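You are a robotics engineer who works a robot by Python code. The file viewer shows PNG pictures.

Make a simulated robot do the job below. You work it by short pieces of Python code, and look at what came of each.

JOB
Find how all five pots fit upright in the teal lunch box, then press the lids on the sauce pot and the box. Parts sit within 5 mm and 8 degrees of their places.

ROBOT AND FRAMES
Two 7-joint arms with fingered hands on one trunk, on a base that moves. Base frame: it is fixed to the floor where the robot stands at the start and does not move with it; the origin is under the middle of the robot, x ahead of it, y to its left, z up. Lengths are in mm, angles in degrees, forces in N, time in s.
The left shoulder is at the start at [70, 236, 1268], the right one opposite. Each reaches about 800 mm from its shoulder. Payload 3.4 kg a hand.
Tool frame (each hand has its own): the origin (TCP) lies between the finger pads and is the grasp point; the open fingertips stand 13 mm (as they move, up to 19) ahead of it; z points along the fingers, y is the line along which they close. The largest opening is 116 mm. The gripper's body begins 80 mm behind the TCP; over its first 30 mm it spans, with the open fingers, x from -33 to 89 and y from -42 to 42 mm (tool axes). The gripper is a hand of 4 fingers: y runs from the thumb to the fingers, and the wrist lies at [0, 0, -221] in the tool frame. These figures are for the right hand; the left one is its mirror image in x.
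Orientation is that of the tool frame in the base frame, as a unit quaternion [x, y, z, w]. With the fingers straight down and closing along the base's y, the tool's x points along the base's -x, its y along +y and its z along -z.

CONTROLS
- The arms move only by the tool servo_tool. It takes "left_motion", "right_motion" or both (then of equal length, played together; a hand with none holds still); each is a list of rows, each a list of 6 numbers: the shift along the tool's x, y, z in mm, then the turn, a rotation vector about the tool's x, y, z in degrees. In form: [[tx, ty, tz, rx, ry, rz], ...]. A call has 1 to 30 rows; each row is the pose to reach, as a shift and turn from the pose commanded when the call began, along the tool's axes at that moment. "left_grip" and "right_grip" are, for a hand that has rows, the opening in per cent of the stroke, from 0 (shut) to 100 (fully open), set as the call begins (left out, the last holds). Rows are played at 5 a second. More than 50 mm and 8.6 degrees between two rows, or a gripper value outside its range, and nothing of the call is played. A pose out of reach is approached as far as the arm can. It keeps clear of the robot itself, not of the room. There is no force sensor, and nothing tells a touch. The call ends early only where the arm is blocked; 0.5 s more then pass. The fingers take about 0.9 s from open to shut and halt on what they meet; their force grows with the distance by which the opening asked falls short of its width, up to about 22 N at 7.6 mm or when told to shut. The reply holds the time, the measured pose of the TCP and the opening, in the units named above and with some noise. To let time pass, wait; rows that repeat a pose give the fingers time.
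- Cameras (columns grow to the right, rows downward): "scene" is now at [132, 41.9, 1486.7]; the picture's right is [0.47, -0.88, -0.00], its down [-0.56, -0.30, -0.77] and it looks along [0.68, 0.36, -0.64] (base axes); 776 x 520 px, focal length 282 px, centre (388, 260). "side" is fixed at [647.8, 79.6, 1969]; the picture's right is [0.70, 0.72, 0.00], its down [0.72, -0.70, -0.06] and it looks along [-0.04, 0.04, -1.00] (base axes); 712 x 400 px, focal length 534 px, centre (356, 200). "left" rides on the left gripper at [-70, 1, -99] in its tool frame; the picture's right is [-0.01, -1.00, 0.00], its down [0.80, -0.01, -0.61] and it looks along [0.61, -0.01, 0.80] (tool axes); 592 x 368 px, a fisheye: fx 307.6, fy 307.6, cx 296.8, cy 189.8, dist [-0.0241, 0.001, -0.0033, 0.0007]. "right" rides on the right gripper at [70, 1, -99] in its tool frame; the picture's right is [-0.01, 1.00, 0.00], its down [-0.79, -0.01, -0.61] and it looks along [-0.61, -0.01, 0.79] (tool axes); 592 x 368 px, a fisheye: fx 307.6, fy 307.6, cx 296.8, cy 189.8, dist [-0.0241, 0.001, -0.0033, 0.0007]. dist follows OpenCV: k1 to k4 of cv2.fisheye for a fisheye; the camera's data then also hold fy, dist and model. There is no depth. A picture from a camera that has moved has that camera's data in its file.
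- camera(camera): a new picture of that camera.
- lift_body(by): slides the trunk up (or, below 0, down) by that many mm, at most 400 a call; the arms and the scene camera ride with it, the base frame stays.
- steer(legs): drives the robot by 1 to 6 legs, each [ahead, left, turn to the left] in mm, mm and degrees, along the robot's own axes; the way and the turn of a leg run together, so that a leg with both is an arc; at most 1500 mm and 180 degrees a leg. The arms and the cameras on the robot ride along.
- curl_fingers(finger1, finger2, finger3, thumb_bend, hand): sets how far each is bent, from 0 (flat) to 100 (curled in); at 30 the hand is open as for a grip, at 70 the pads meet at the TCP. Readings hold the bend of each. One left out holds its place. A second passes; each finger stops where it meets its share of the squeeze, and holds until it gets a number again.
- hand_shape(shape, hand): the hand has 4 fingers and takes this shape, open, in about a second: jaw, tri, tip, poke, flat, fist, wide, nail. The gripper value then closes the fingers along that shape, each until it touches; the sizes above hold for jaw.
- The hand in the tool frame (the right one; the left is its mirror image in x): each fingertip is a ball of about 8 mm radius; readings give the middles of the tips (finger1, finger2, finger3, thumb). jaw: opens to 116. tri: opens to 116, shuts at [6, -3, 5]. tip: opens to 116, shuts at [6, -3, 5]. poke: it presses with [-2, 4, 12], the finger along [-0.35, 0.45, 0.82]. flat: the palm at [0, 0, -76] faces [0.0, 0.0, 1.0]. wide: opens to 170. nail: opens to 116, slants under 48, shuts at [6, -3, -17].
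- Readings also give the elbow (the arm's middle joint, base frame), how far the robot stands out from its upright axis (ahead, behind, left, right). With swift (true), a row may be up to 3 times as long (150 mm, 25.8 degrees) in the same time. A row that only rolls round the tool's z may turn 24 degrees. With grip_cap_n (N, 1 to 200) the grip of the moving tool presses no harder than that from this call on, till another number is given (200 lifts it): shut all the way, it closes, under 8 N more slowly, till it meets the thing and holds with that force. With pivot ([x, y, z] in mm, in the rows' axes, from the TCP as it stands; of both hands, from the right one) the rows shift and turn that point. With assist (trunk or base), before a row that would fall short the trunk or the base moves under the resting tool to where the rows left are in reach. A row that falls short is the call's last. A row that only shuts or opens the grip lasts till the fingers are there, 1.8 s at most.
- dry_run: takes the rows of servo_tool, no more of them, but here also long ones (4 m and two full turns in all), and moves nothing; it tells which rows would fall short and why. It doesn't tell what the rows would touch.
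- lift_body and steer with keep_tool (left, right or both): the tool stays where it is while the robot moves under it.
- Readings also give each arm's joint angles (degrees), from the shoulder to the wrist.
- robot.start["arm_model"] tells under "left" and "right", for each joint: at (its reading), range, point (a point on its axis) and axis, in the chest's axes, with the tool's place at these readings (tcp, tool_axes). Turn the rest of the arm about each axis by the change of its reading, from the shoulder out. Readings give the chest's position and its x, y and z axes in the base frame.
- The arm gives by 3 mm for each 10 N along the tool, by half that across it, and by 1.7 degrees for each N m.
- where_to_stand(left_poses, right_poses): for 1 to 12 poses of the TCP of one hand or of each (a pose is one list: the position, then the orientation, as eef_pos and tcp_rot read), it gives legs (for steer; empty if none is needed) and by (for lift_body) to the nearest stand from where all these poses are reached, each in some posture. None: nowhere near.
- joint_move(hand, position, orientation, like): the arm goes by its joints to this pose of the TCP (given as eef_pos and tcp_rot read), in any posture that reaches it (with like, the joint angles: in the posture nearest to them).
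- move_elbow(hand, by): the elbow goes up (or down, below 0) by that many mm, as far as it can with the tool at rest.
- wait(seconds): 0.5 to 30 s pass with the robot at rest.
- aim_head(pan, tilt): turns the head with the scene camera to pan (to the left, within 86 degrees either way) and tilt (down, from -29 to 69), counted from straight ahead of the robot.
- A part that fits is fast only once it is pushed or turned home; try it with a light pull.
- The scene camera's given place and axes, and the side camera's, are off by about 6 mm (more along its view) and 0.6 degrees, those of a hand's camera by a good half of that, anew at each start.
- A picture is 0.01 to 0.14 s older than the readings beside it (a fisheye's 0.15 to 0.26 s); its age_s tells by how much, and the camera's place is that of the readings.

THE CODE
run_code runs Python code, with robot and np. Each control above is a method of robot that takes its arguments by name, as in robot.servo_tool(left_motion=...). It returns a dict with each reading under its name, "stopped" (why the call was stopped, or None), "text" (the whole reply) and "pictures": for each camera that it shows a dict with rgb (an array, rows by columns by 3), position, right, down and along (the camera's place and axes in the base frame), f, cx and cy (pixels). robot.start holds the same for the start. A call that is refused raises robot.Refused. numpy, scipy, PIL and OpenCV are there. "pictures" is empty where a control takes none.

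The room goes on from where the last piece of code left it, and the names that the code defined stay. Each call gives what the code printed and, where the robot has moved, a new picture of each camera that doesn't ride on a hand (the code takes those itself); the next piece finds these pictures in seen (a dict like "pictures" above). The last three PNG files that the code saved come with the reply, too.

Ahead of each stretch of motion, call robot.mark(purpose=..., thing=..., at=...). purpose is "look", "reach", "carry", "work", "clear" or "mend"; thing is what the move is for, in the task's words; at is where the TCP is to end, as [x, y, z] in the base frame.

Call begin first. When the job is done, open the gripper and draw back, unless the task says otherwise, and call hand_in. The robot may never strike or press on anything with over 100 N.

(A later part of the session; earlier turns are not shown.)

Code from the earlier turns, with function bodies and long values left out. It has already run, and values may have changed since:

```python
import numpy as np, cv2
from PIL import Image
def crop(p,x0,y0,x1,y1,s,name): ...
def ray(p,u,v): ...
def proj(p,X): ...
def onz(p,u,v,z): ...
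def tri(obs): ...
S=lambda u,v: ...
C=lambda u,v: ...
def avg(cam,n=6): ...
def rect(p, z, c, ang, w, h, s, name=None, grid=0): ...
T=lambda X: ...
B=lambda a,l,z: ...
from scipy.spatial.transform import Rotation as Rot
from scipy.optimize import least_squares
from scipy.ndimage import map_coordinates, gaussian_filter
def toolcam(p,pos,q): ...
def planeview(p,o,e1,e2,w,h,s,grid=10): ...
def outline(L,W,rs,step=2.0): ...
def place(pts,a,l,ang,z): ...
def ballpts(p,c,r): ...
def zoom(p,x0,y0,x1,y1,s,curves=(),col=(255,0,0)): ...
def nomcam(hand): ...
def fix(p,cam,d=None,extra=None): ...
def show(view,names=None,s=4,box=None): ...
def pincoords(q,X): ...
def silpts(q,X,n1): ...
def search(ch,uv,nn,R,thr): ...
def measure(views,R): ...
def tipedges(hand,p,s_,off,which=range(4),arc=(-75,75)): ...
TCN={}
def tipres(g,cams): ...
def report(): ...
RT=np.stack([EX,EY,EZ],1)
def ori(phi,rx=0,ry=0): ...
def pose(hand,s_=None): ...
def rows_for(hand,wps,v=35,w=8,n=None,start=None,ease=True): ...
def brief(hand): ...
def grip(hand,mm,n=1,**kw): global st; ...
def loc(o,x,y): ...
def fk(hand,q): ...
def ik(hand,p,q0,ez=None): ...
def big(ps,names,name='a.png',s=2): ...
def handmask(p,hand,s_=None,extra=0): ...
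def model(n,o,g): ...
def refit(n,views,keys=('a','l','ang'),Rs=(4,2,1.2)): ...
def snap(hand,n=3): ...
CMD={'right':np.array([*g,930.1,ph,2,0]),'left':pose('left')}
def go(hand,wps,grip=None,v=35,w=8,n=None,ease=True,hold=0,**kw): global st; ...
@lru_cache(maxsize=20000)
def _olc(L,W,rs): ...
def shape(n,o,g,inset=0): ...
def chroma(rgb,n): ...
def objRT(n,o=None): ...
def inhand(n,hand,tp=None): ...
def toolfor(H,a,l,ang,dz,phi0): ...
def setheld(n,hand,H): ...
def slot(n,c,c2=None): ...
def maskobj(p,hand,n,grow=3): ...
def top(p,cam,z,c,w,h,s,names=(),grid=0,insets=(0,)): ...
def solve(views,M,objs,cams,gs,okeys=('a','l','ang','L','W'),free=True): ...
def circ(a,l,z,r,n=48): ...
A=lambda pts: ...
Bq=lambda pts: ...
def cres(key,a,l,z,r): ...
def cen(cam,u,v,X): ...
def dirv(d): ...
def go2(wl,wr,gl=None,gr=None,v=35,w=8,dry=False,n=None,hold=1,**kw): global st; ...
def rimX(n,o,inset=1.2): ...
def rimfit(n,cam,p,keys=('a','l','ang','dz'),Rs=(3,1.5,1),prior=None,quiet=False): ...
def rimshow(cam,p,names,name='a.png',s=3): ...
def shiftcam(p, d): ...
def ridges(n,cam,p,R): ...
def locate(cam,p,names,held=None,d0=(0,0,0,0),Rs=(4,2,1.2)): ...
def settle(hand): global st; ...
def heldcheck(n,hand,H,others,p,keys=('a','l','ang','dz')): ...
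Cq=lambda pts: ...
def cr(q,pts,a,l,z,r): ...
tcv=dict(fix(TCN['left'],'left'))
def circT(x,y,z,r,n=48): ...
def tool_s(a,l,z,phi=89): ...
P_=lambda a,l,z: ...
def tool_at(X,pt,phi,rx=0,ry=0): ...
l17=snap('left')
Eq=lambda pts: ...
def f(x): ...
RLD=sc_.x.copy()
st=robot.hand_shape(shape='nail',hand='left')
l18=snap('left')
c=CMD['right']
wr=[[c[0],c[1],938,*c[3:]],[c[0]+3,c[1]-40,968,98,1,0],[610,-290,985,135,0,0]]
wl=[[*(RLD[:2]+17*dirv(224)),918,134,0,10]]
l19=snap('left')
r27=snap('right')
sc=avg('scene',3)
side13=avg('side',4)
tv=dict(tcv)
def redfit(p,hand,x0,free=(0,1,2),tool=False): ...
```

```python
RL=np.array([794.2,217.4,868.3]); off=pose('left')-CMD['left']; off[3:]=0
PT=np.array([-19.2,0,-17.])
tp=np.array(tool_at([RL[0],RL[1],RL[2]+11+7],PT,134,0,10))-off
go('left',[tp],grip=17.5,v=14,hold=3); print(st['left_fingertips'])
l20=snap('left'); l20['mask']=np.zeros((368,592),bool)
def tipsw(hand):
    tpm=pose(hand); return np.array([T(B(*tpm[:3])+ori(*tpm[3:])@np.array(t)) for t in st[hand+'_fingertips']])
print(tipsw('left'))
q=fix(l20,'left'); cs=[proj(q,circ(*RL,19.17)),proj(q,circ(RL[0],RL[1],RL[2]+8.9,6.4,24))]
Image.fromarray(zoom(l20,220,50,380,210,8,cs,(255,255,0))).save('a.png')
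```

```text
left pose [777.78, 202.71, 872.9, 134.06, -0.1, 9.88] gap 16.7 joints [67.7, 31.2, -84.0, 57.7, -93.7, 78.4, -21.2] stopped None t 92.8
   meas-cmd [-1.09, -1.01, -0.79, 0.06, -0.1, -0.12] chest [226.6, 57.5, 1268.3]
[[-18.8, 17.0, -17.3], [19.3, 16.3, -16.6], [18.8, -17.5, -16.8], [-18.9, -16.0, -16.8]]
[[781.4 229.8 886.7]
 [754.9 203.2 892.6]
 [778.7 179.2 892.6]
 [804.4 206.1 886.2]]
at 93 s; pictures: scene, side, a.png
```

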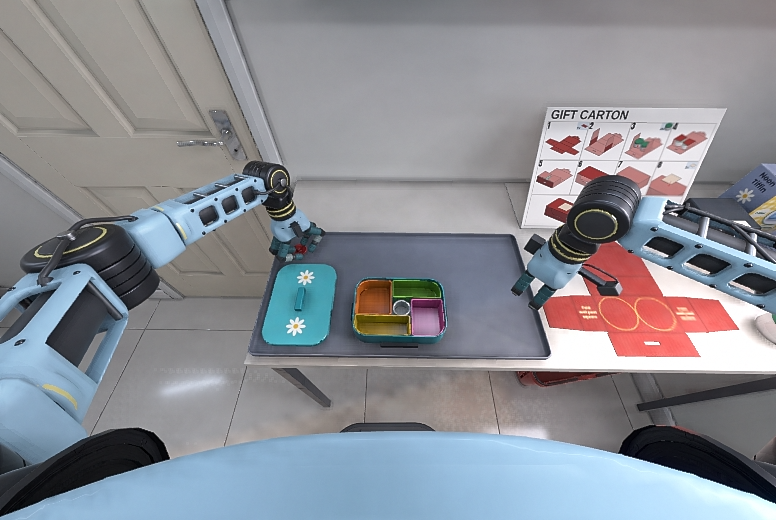

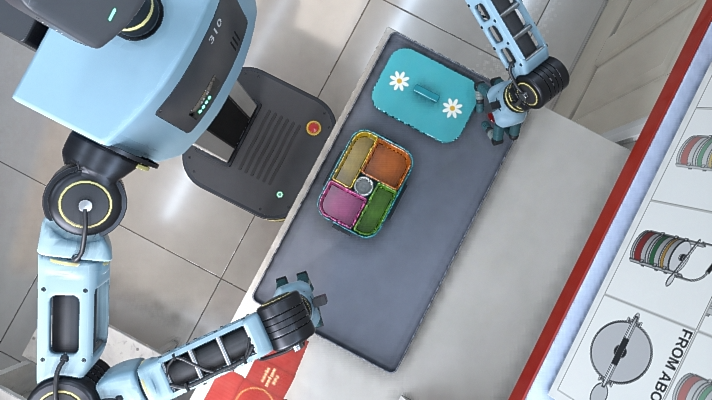

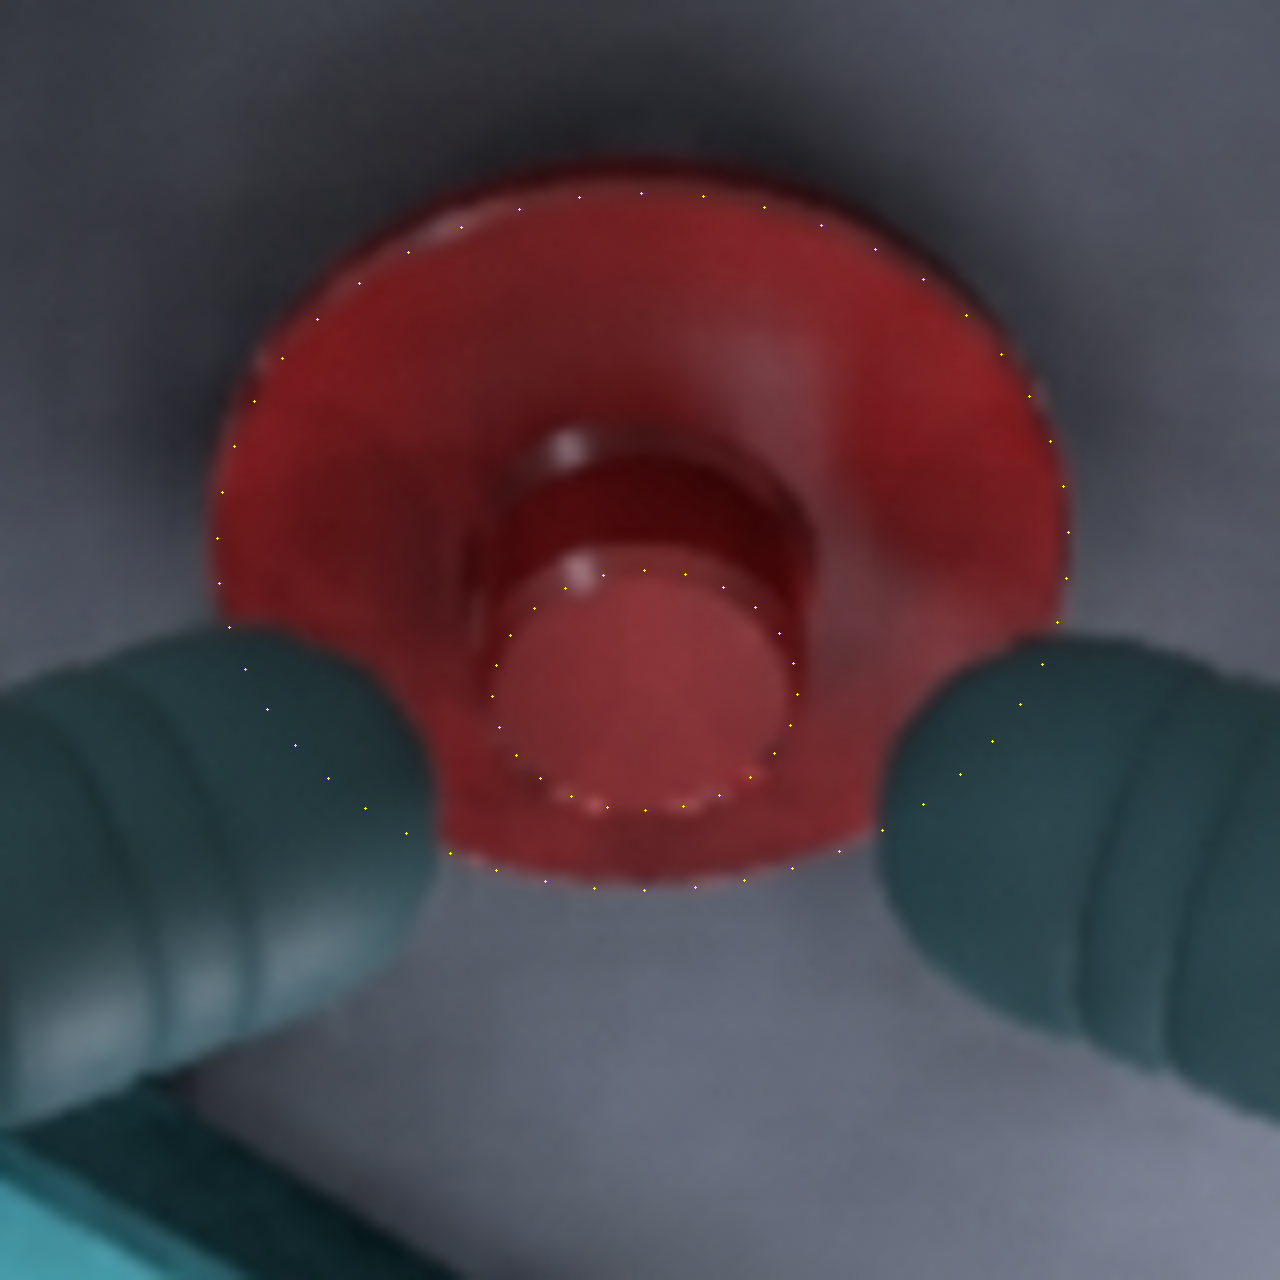

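```python
print(CMD, pose('left'))
print(tipsw('left'))
print(RL)
```

```text
{'right': array([ 610., -290.,  985.,  135.,    0.,    0.]), 'left': array([778.9, 203.7, 873.7, 134. ,   0. ,  10. ])} [777.8 202.7 872.9 134.1  -0.1   9.9]
[[781.4 229.8 886.7]
 [754.9 203.2 892.6]
 [778.7 179.2 892.6]
 [804.4 206.1 886.2]]
[794.2 217.4 868.3]
at 93 s; pictures: none, as the robot has not moved
```

```python
from PIL import Image
p=snap('left')
pf=fix(p,'left')
cur=[proj(pf,circ(RL[0],RL[1],RL[2],19.17)),proj(pf,circ(RL[0],RL[1],877.3,6.4,24))]
tw=tipsw('left')
cur.append(proj(pf,np.array([B(*t) for t in tw])))
c=proj(pf,np.array([B(*RL)]))[0]; print(c)
im=zoom(p,int(c[0])-110,int(c[1])-90,int(c[0])+110,int(c[1])+70,4,cur,(0,255,0))
Image.fromarray(im).save('l21.png')
Image.fromarray(p['rgb']).save('l21f.png')
print(st['left_fingertips'],st['left_bend'])
```

```text
[299.9 121.4]
[[-18.8, 17.0, -17.3], [19.3, 16.3, -16.6], [18.8, -17.5, -16.8], [-18.9, -16.0, -16.8]] [70.0, 69.0, 70.0, 48.0]
at 93 s; pictures: l21.png, l21f.png
```

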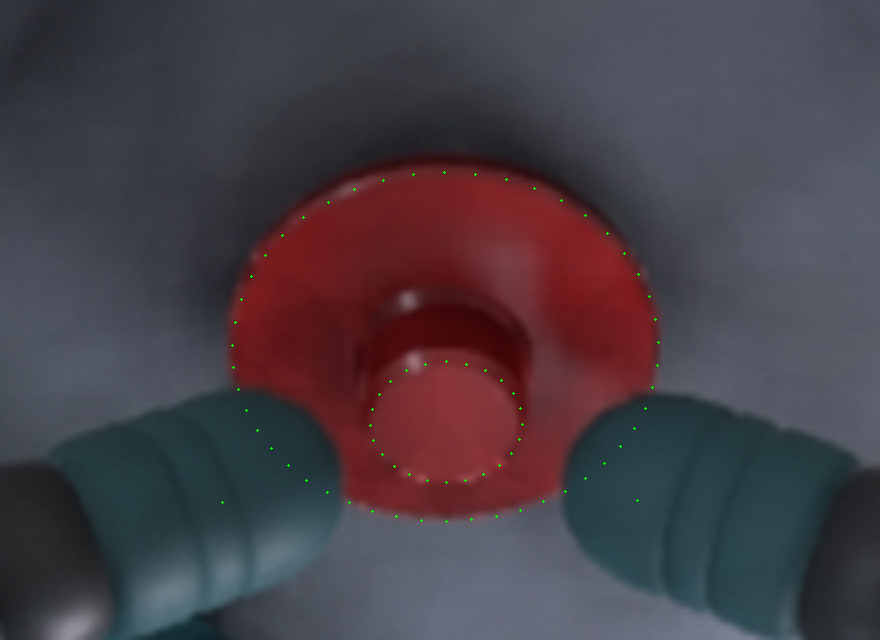

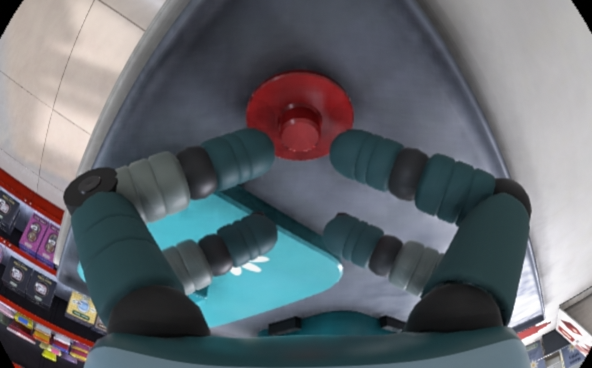

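```python
tgt=CMD['left'].copy(); tgt[0]+=0.5; tgt[1]+=0.3; tgt[2]-=8.5
robot.mark(purpose='reach',thing='sauce pot lid',at=B(*tgt[:3]).tolist())
go('left',[tgt],v=4,hold=2)
print(tipsw('left')); print(st['left_fingertips'],st['left_bend'])
p=snap('left'); pf=fix(p,'left')
cur=[proj(pf,circ(RL[0],RL[1],RL[2],19.17)),proj(pf,circ(RL[0],RL[1],877.3,6.4,24))]
tw=tipsw('left')
cur.append(proj(pf,np.array([B(*t) for t in tw])))
c=proj(pf,np.array([B(*RL)]))[0]; print(c)
im=zoom(p,int(c[0])-110,int(c[1])-90,int(c[0])+110,int(c[1])+70,4,cur,(0,255,0))
Image.fromarray(im).save('l22.png')
```

```text
left pose [779.62, 203.14, 866.0, 134.06, -0.04, 9.78] gap 17.7 joints [67.3, 30.0, -84.1, 55.5, -93.9, 77.7, -22.2] stopped None t 94.3
   meas-cmd [0.24, -0.88, 0.81, 0.06, -0.04, -0.22] chest [226.3, 57.1, 1268.3]
[[782.9 230.1 880.3]
 [756.6 203.6 885.6]
 [780.5 179.7 885.7]
 [807.3 206.2 880.7]]
[[-18.3, 17.1, -17.7], [19.3, 16.3, -16.6], [18.8, -17.5, -16.8], [-19.2, -17.1, -18.2]] [70.0, 69.0, 70.0, 48.0]
[294.2 137.1]
at 94 s; pictures: scene, side, l22.png
```

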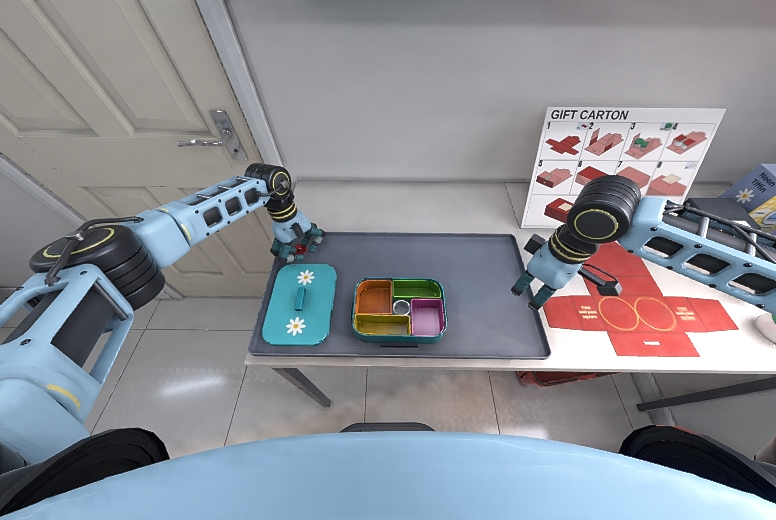

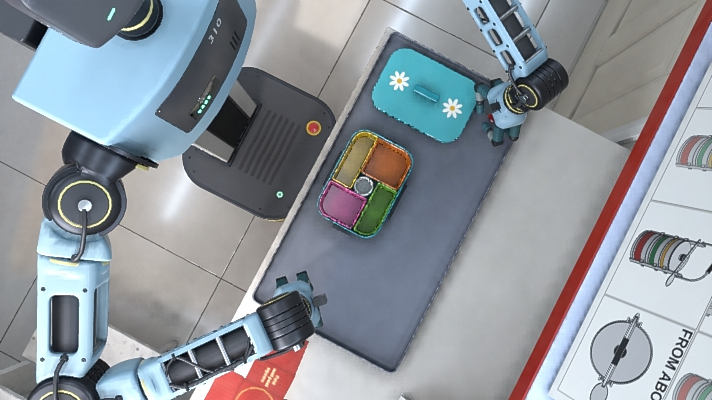

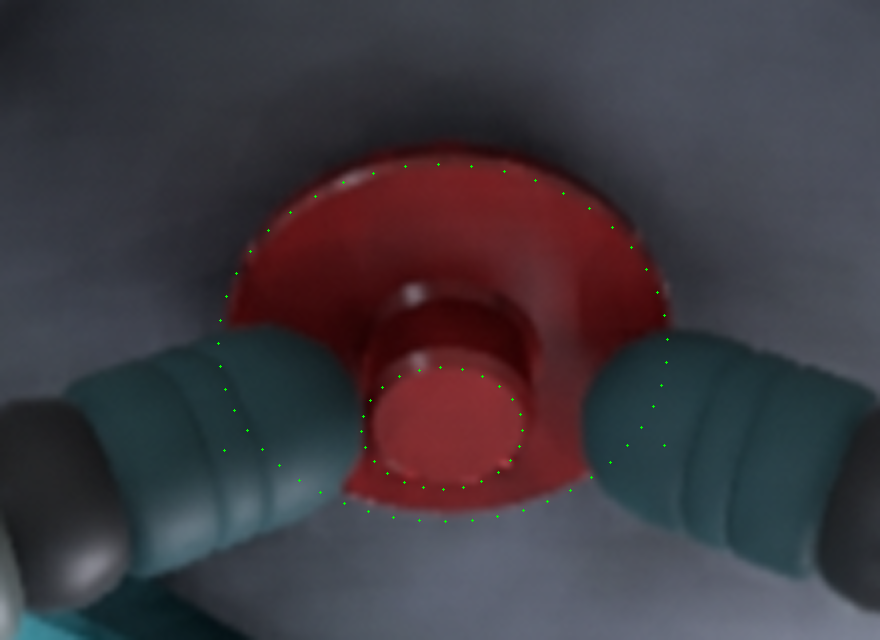

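```python
grip('left',0,n=1,grip_cap_n=6)
print(tipsw('left'))
p=settle('left'); pf=fix(p,'left')
print(st['left_fingertips'],st['left_bend'])
cur=[proj(pf,circ(RL[0],RL[1],RL[2],19.17)),proj(pf,circ(RL[0],RL[1],877.3,6.4,24))]
c=proj(pf,np.array([B(*RL)]))[0]; print(c)
im=zoom(p,int(c[0])-110,int(c[1])-90,int(c[0])+110,int(c[1])+70,4,cur,(0,255,0))
Image.fromarray(im).save('l23.png')
Image.fromarray(p['rgb']).save('l23f.png')
```

```text
left pose [779.93, 202.51, 865.4, 133.9, -0.03, 9.78] gap 8.3 joints [67.3, 30.0, -84.1, 55.5, -93.9, 77.7, -22.2] stopped None t 95.1
[[-18.7, 15.6, -17.7], [18.7, 9.3, -17.0], [19.1, -7.2, -17.0], [-19.4, -13.5, -18.3]] [70.0, 75.0, 75.0, 48.0]
[[784.6 228.6 879.7]
 [762.3 198.4 885.3]
 [773.4 186.3 885.4]
 [805.3 208.2 880.1]]
left pose [780.75, 201.5, 865.8, 133.9, -0.03, 9.78] gap 7.1 joints [67.2, 30.0, -84.1, 55.4, -93.8, 77.7, -22.3] stopped None t 95.6
[[-18.0, 13.4, -19.4], [18.5, 7.5, -19.7], [19.0, -5.7, -19.7], [-19.5, -10.4, -19.1]] [71.0, 76.0, 77.0, 48.0]
[295.3 135.1]
at 96 s; pictures: scene, side, l23.png, l23f.png
```

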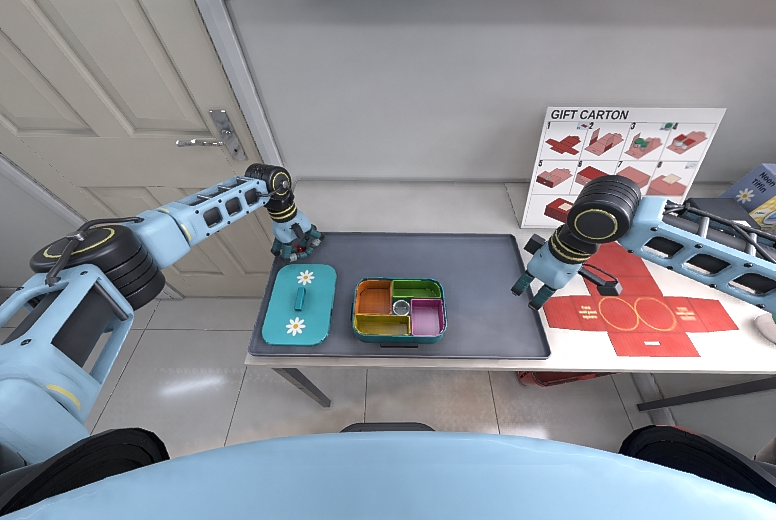

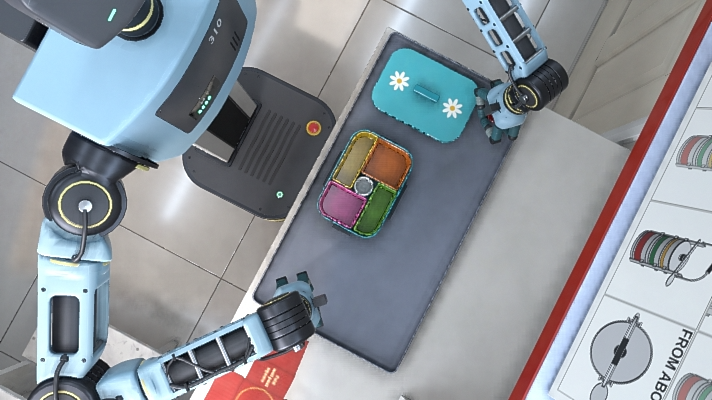

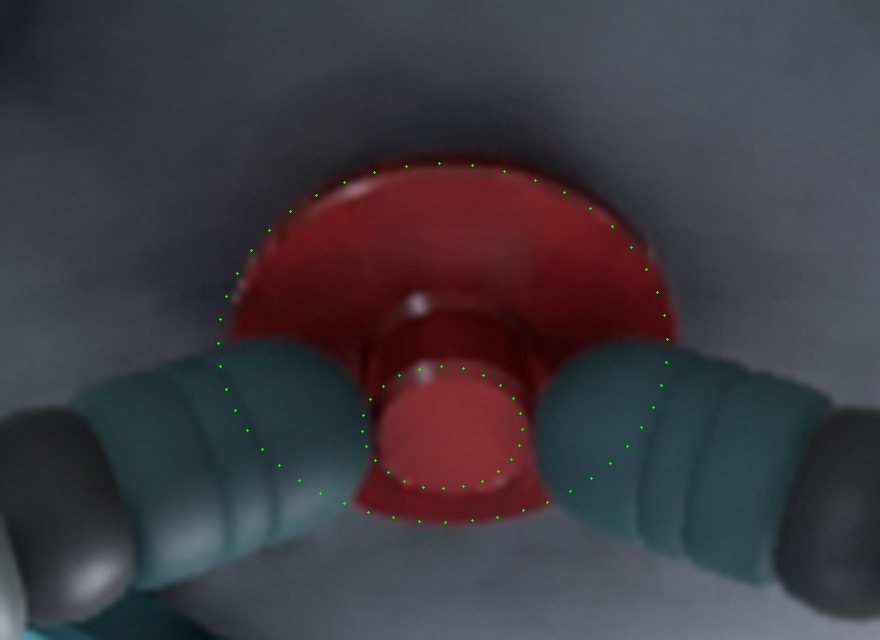

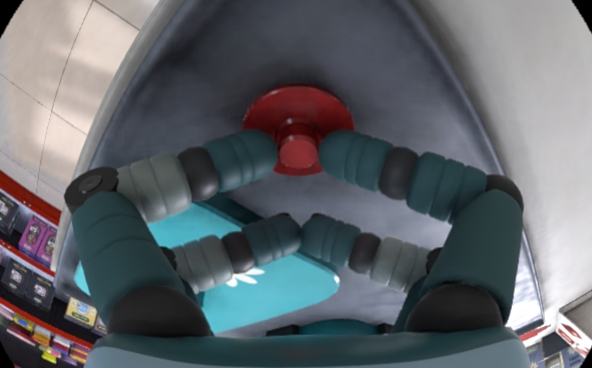

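```python
r=robot.camera(camera='left')
print({k:v for k,v in r.items() if k.startswith('left_') or k=='t'})
p=snap('left'); pf=fix(p,'left')
cur=[proj(pf,circ(RL[0],RL[1],RL[2],19.17)),proj(pf,circ(RL[0],RL[1],877.3,6.4,24))]
c=proj(pf,np.array([B(*RL)]))[0]; print(c)
im=zoom(p,int(c[0])-110,int(c[1])-90,int(c[0])+110,int(c[1])+70,4,cur,(0,255,0))
Image.fromarray(im).save('l24.png')
Image.fromarray(p['rgb']).save('l24f.png')
```

```text
{}
[295.3 135.1]
at 96 s; pictures: l24.png, l24f.png
```

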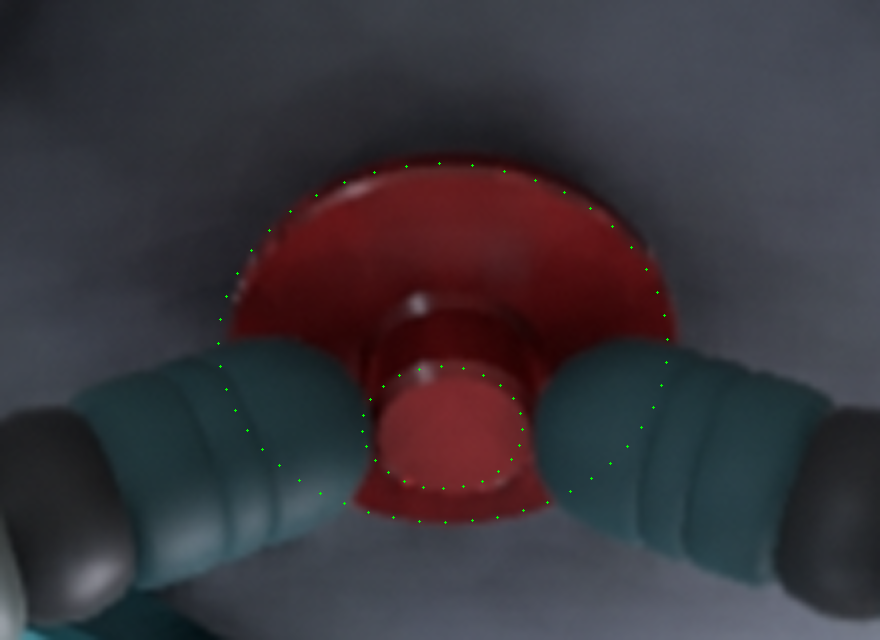

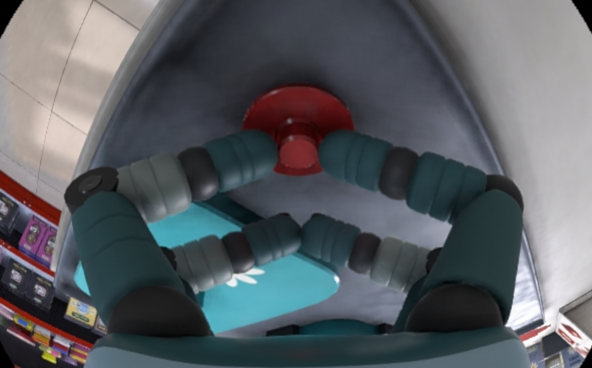

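```python
tgt=CMD['left'].copy(); tgt[2]+=32
robot.mark(purpose='carry',thing='sauce pot lid',at=B(*tgt[:3]).tolist())
go('left',[tgt],v=8,hold=2)
print(tipsw('left')); print(st['left_fingertips'],st['left_bend'])
p=snap('left'); pf=fix(p,'left')
cur=[proj(pf,circ(RL[0],RL[1],RL[2]+31,19.17)),proj(pf,circ(RL[0],RL[1],877.3+31,6.4,24))]
im=zoom(p,185,45,405,205,4,cur,(0,255,0))
Image.fromarray(im).save('l25.png')
Image.fromarray(p['rgb']).save('l25f.png')
```

```text
left pose [779.93, 201.88, 896.8, 133.96, 0.0, 9.94] gap 5.5 joints [69.7, 32.6, -83.4, 60.4, -93.3, 80.9, -19.8] stopped None t 97.6
   meas-cmd [0.55, -2.14, -0.39, -0.04, 0.0, -0.06] chest [227.8, 58.3, 1269.2]
[[785.1 227.7 910.3]
 [764.  196.2 917.6]
 [773.6 185.8 918.2]
 [804.5 208.1 910.8]]
[[-19.0, 15.0, -17.0], [18.8, 7.0, -17.8], [19.2, -7.2, -18.4], [-19.3, -12.6, -17.6]] [71.0, 76.0, 76.0, 48.0]
at 98 s; pictures: scene, side, l25.png, l25f.png
```

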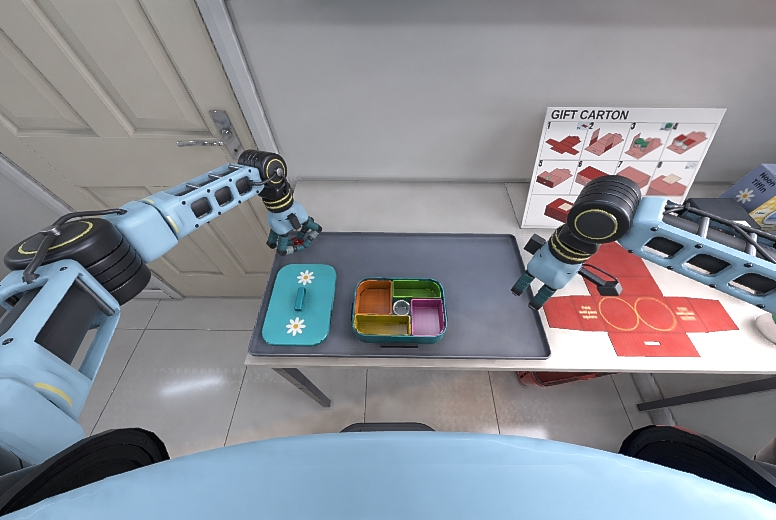

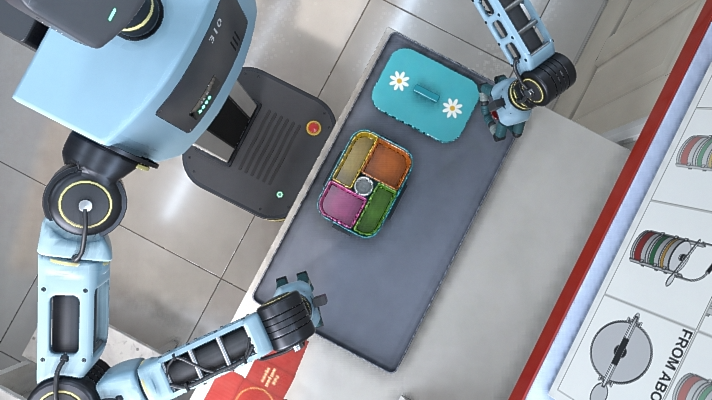

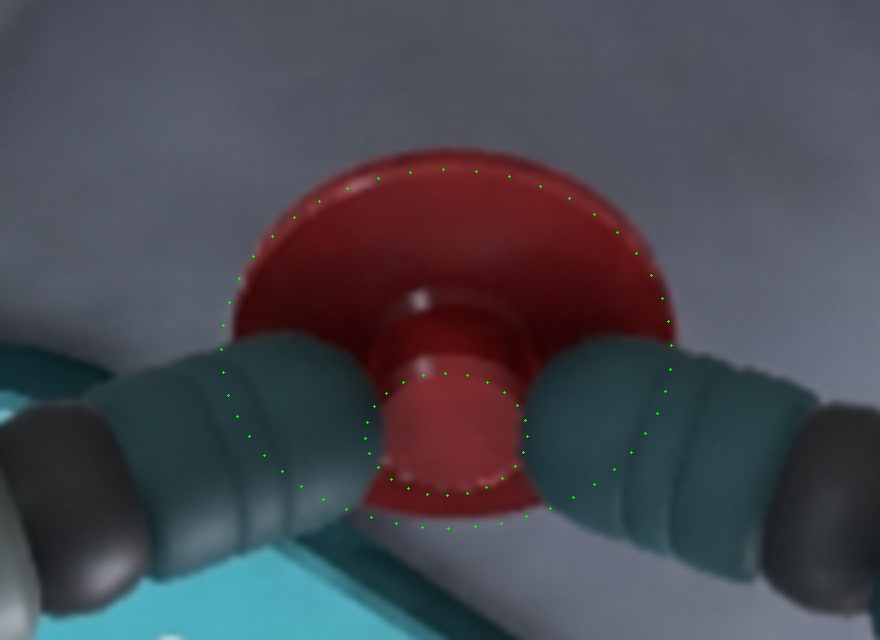

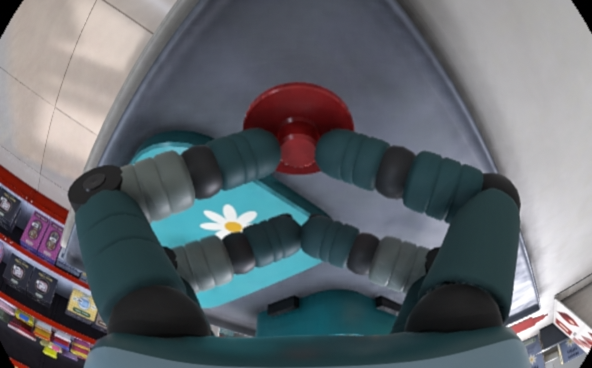

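```python
p25=p
def fingermask(p):
    f=p['rgb'].astype(float); m=(f[...,1]-f[...,0]>9)&(f[...,2]-f[...,1]<12)&(f[...,1]<125)
    m=cv2.morphologyEx(m.astype(np.uint8),cv2.MORPH_OPEN,np.ones((3,3),np.uint8))
    return cv2.dilate(m,np.ones((7,7),np.uint8))>0
def redmodel(x,rk=6.1,hk=8.9,rd=19.17,th=3.2):
    R=RT@Rot.from_rotvec(np.radians([x[3],x[4],0])).as_matrix(); c=B(*x[:3])
    t=np.linspace(0,2*np.pi,72,endpoint=False); u=np.c_[np.cos(t),np.sin(t),0*t]
    mk=lambda r,h:(u*r+[0,0,h])@R.T+c
    return np.vstack([mk(rd,0),mk(rd,-th)]),mk(rk,hk)
def red5(p,x0,free=(0,1,2,3,4),name=None,q=None,useknob=True,**kw):
    q=q or fix(p,'left'); ch=gaussian_filter(chroma(p['rgb'],'red'),.6); x=np.array(x0,float); m=fingermask(p)
    br=np.log(gaussian_filter(p['rgb'].astype(float).sum(2),.6))
    for R in(6,3,2):
        X,K=redmodel(x,**kw); I=[];U=[];N=[]
        for i,uv,nn in silpts(q,X,72):
            e=search(ch,uv,nn,R,15)
            if e is not None and not m[int(e[1]),int(e[0])]: I.append(i);U.append(e);N.append(nn)
        IK=[];UK=[];NK=[]
        if useknob:
          k=proj(q,K); kc=k.mean(0)
          for i in range(0,72,2):
            t=k[(i+1)%72]-k[i-1]; nn=np.array([t[1],-t[0]]); nn/=np.linalg.norm(nn); nn*=np.sign(nn@(k[i]-kc))
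            s=np.arange(-R,R+.01,.2); v=map_coordinates(br,(k[i]+s[:,None]*nn)[:,::-1].T,order=1); g=-np.gradient(v); j=np.argmax(g); e=k[i]+s[j]*nn
            if 0<j<len(s)-1 and g[j]>.01 and not m[int(e[1]),int(e[0])]: IK.append(i);UK.append(e);NK.append(nn)
        def f(y):
            xx=x.copy(); xx[list(free)]=y; X,K=redmodel(xx,**kw); r=((proj(q,X[I])-U)*N).sum(1)
            if IK: r=np.r_[r,((proj(q,K[IK])-UK)*NK).sum(1)]
            return r
        s_=least_squares(f,x[list(free)],loss='cauchy',f_scale=.5); x[list(free)]=s_.x
    print('red',np.round(x,2).tolist(),len(I),len(IK),np.median(np.abs(s_.fun)).round(2))
    if name:
        X,K=redmodel(x,**kw); c=proj(q,X).mean(0).astype(int)
        im=zoom(p,c[0]-100,c[1]-70,c[0]+100,c[1]+70,4,[proj(q,X[I]),proj(q,K)],(0,255,0)); Image.fromarray(im).save(name)
    return x
x25=red5(p25,[794.8,217.8,899.3,0,0],name='r25.png')
x25b=red5(p25,[794.8,217.8,899.3,0,0],free=(0,1,2))
class _P: pass
im=np.array(Image.open('l24f.png'))
print(pose('left'))
```

```text
red [794.3, 216.78, 898.12, 0.39, -1.55] 39 12 0.12
red [793.91, 216.43, 897.25, 0.0, 0.0] 39 9 0.2
[779.9 201.9 896.8 134.    0.    9.9]
at 98 s; pictures: r25.png
```

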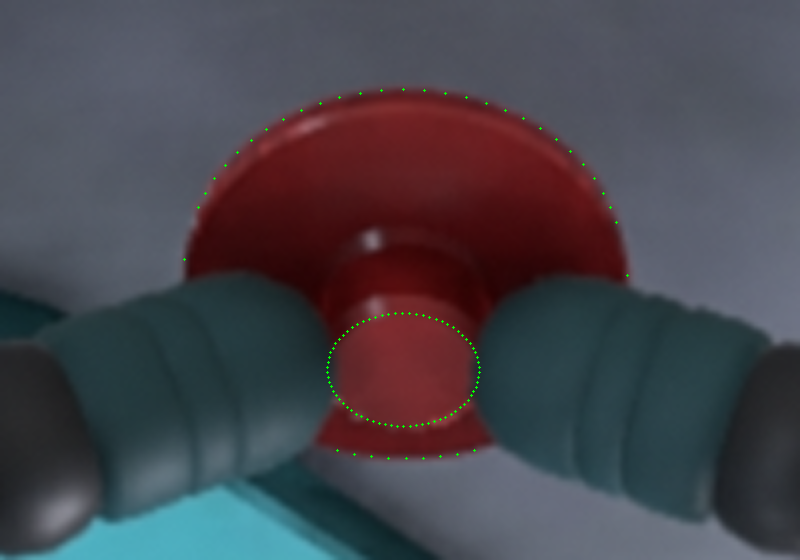

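```python
ps=pose('left')
q=fix(p25,'left'); Rc=np.stack([q['right'],q['down'],q['along']],1)
lid_cam=Rc.T@(B(*x25[:3])-q['position'])
tq=fix(TCN['left'],'left'); Rt=np.stack([tq['right'],tq['down'],tq['along']],1)
LT=tq['position']+Rt@lid_cam
print(LT, ori(*ps[3:]).T@(B(*x25[:3])-B(*ps[:3])))
hov=tool_at((615.2,-44.9,936),LT,160,0,10); print(hov)
c0=CMD['left']
w1=[c0[0]-12,c0[1]-18,c0[2]+30,137,0,10]
w2=[hov[0]+25,hov[1]+36,hov[2]+10,157,0,10]
rows,Pp=rows_for('left',[w1,w2,hov],30,6,start=c0)
print(len(rows)); print(robot.dry_run(left_motion=rows)['text'][:400])
```

```text
[-19.4   1.2  -5.8] [-20.2   0.7  -4.9]
[np.float64(609.483446739003), np.float64(-64.25623679145092), np.float64(933.6596393718482), 160, 0, 10]
14
every row is in reach
left fingertips at the last pose, as now bent (base frame): [[584.0, 154.0, 947.0], [591.0, 117.0, 955.0], [605.0, 116.0, 955.0], [611.0, 153.0, 947.0]]
at 98 s; pictures: scene, side
```

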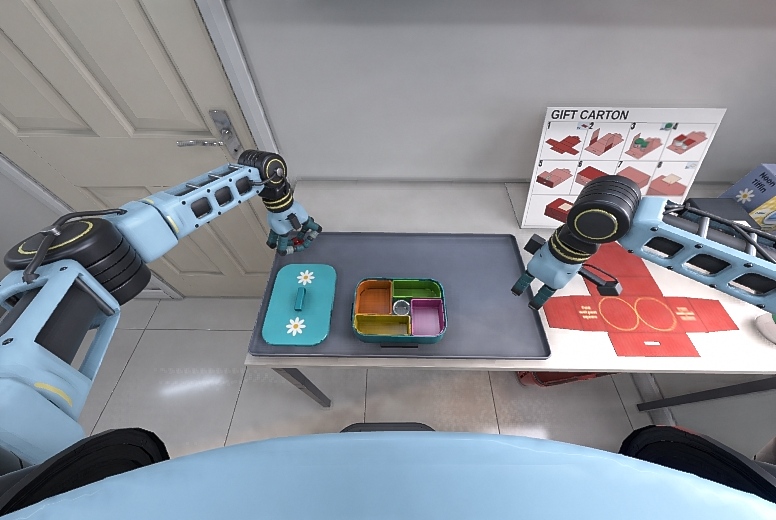

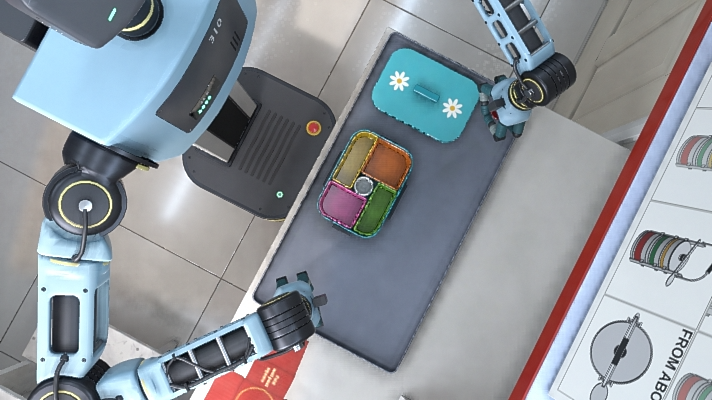

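```python
robot.mark(purpose='carry',thing='sauce pot lid',at=B(*hov[:3]).tolist())
go('left',[w1,w2,hov],v=30,w=6,hold=3)
print(tipsw('left')); print(st['left_fingertips'],st['left_bend'])
p=p26=snap('left')
Image.fromarray(cv2.resize(p['rgb'],None,fx=2,fy=2,interpolation=cv2.INTER_CUBIC)).save('l26f.png')
x26=red5(p26,[615.2,-44.9,936,0,0],name='r26.png')
```

```text
left pose [608.9, -66.49, 933.8, 160.26, -0.14, 10.31] gap 6.1 joints [67.5, 16.1, -87.4, 98.6, -107.3, 80.5, 61.7] stopped None t 101.1
   meas-cmd [-0.59, -2.23, 0.14, 0.26, -0.14, 0.31] chest [227.6, 57.4, 1269.2]
[[602.6 -41.2 948.2]
 [597.2 -78.5 954.7]
 [608.7 -82.9 954.7]
 [627.5 -50.5 947.6]]
[[-18.8, 14.5, -18.0], [18.8, 7.0, -17.8], [19.0, -5.3, -17.8], [-18.5, -12.1, -17.4]] [71.0, 76.0, 76.0, 48.0]
Traceback (most recent call last):
  File "code68", line 6, in <module>
    x26=red5(p26,[615.2,-44.9,936,0,0],name='r26.png')
  File "code66", line 29, in red5
    s_=least_squares(f,x[list(free)],loss='cauchy',f_scale=.5); x[list(free)]=s_.x
  File "code66", line 26, in f
    xx=x.copy(); xx[list(free)]=y; X,K=redmodel(xx,**kw); r=((proj(q,X[I])-U)*N).sum(1)
                                                              ~~~~~~~~~~~~^~
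ValueError: operands could not be broadcast together with shapes (0,2) (0,)
at 101 s; pictures: scene, side, l26f.png
```

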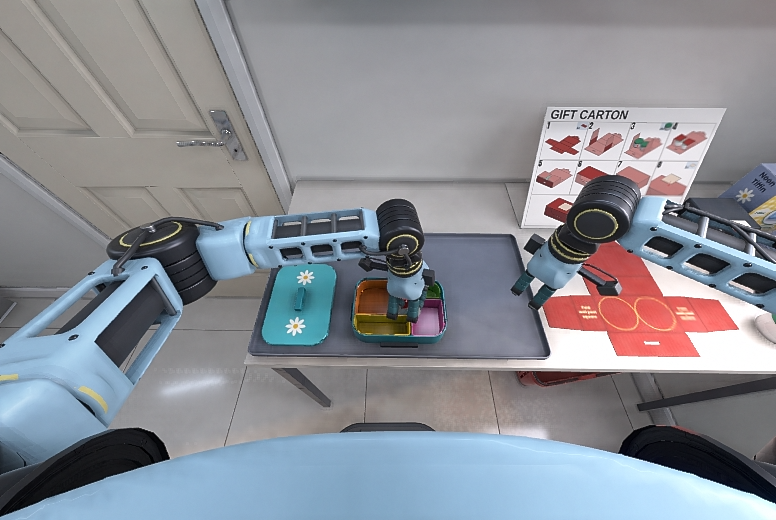

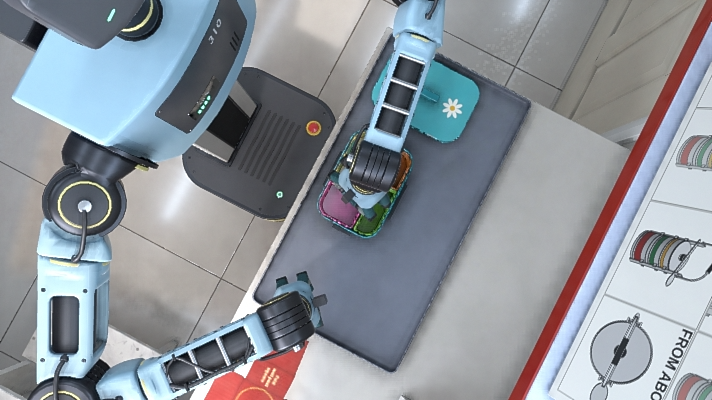

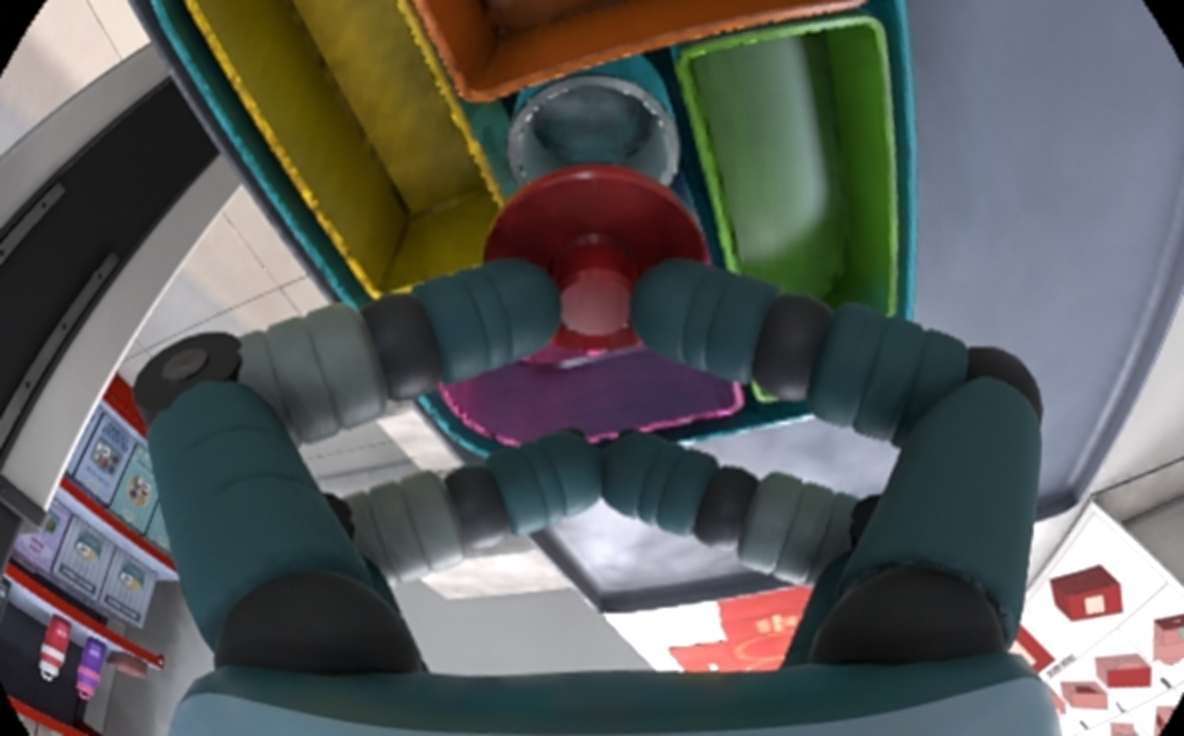

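```python
def camR(q): return np.stack([q['right'],q['down'],q['along']],1)
q=fix(p26,'left'); lid0=T(q['position']+camR(q)@lid_cam); print(lid0)
print(T(q['position']), p26['position'], st['left_eef_pos'])
cur=[proj(q,circ(615.2,-44.9,895,19.3)),proj(q,circ(615.2,-44.9,895,16.2)),proj(q,circ(*lid0,19.17))]
Image.fromarray(zoom(p26,200,10,400,190,5,cur,(0,255,0))).save('l26z.png')
```

```text
[615.1 -48.8 937.3]
[ 636.1   12.3 1021.1] [ 600.1  216.2 1019.7] [598.3, 131.2, 933.8]
at 101 s; pictures: l26z.png
```

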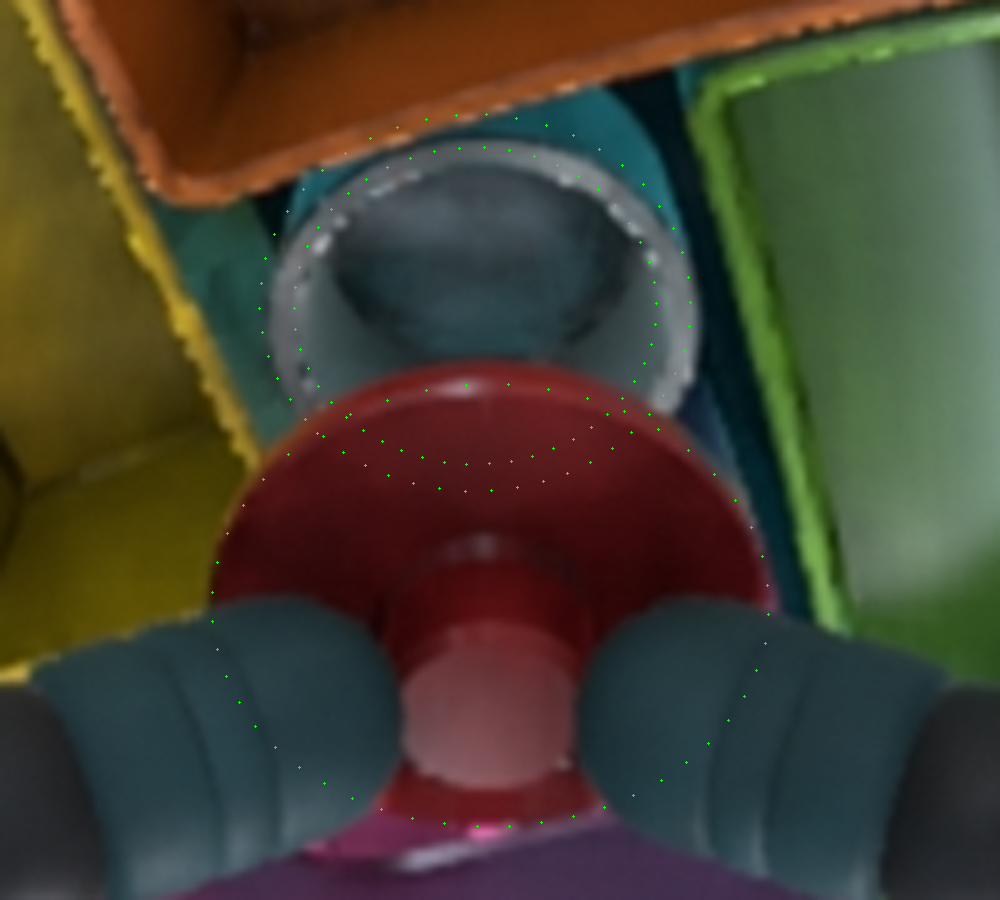

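```python
def nailmask(p):
    m=fingermask(p)&(np.arange(368)[:,None]>120)
    m[150:,:]=True
    pf_=fix(p,'left'); X,K=redmodel([*T(pf_['position']+camR(pf_)@lid_cam),0,0]); h=cv2.convexHull(proj(pf_,np.vstack([X,K])).round().astype(np.int32)); mm=np.zeros((368,592),np.uint8); cv2.fillPoly(mm,[h],1)
    p['mask']=m|(cv2.dilate(mm,np.ones((7,7),np.uint8))>0)
nailmask(p26)
d26=locate('left',p26,['yellow','orange','green','box'])
def potfit(p,q,x0,free=(0,1,2),name=None):
    f=p['rgb'].astype(float); g=gaussian_filter(f.min(2),.5); x=np.array(x0,float)
    t=np.linspace(0,2*np.pi,72,endpoint=False)
    for R in(5,2.5,2):
        X=circ(*x[:3],17.75,72); uv=proj(q,X); uo=proj(q,circ(*x[:3],18.75,72)); I=[];U=[];N=[]
        for i in range(72):
            if p['mask'][int(uv[i,1]),int(uv[i,0])]: continue
            tt=uv[(i+1)%72]-uv[i-1]; nn=np.array([tt[1],-tt[0]]); nn/=np.linalg.norm(nn); k=(uo[i]-uv[i])@nn; nn*=np.sign(k); k=abs(k)
            e=search(g,uv[i]+nn*k*1.55,nn,R,12)
            if e is not None and not p['mask'][int(e[1]),int(e[0])]: I.append(i);U.append(e);N.append(nn)
        def fr(y):
            xx=x.copy(); xx[list(free)]=y; return ((proj(q,circ(*xx[:3],19.3,72)[I])-U)*N).sum(1)
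        s_=least_squares(fr,x[list(free)],loss='cauchy',f_scale=.5); x[list(free)]=s_.x
    print('pot',np.round(x,2).tolist(),len(I),np.median(np.abs(s_.fun)).round(2))
    if name:
        c=proj(q,B(*x)).astype(int)
        Image.fromarray(zoom(p,c[0]-70,c[1]-50,c[0]+70,c[1]+50,7,[proj(q,circ(*x,19.3)),proj(q,circ(*x,16.2))],(255,255,0))).save(name)
    return x
qs=fix(shiftcam(p26,d26),'left')
lid1=T(qs['position']+camR(qs)@lid_cam); print('lid (box frame)',lid1)
xp=potfit(p26,qs,[615.2,-44.9,895],name='pot26.png')
xp2=potfit(p26,qs,[615.2,-44.9,895],free=(0,1))
xp3=potfit(p26,q,[615.2,-47.5,895]); print('raw lid',lid0)
```

```text
camera offset [-0.8, 1.3, -2.79, -0.1] 168 mad 0.37
lid (box frame) [614.3 -47.5 934.5]
pot [614.42, -46.06, 892.54] 42 0.17
pot [614.68, -45.32, 895.0] 42 0.31
pot [615.24, -47.35, 895.36] 43 0.18
raw lid [615.1 -48.8 937.3]
at 101 s; pictures: pot26.png
```

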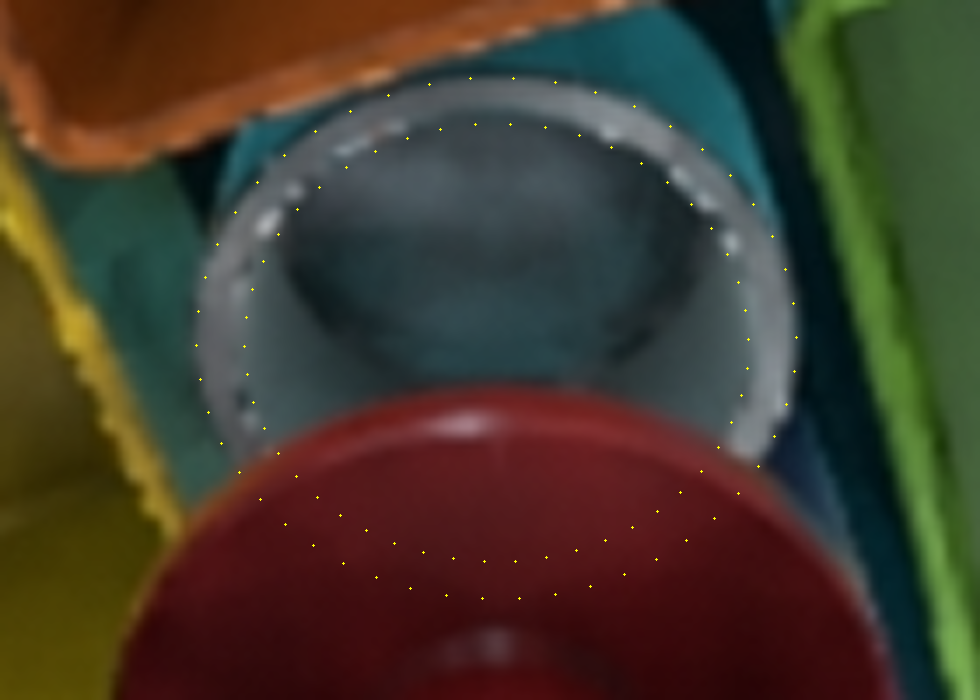

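```python
tgt=CMD['left'].copy(); tgt[0]+=0.25; tgt[1]+=1.8; tgt[2]-=28
robot.mark(purpose='carry',thing='sauce pot lid',at=B(*tgt[:3]).tolist())
mid=tgt.copy(); mid[2]+=12
go('left',[mid,tgt],v=10,hold=3)
print(tipsw('left')); print(st['left_fingertips'],st['left_bend'])
p=p27=snap('left'); nailmask(p27)
d27=locate('left',p27,['yellow','orange','green','box'])
qs=fix(shiftcam(p27,d27),'left')
lid1=T(qs['position']+camR(qs)@lid_cam); print('lid (box frame)',lid1)
cur=[proj(qs,circ(614.7,-45.4,894.5,19.3)),proj(qs,circ(*lid1,19.17))]
Image.fromarray(zoom(p27,200,30,400,190,5,cur,(0,255,0))).save('l27z.png')
Image.fromarray(cv2.resize(p['rgb'],None,fx=2,fy=2,interpolation=cv2.INTER_CUBIC)).save('l27f.png')
```

```text
left pose [609.56, -66.08, 905.0, 160.1, -0.13, 10.31] gap 6.1 joints [65.1, 15.9, -89.4, 96.2, -109.6, 77.4, 60.2] stopped None t 102.8
   meas-cmd [-0.17, -3.62, -0.66, 0.1, -0.13, 0.31] chest [226.3, 57.4, 1267.4]
[[603.4 -40.7 919.4]
 [597.8 -78.1 925.9]
 [609.3 -82.5 925.9]
 [628.2 -50.2 918.8]]
[[-18.8, 14.5, -18.0], [18.8, 7.0, -17.8], [19.0, -5.3, -17.8], [-18.5, -12.1, -17.4]] [71.0, 76.0, 76.0, 48.0]
camera offset [0.53, 0.17, -1.99, 0.03] 127 mad 0.47
lid (box frame) [615.1 -46.3 905.2]
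at 103 s; pictures: scene, side, l27z.png, l27f.png
```

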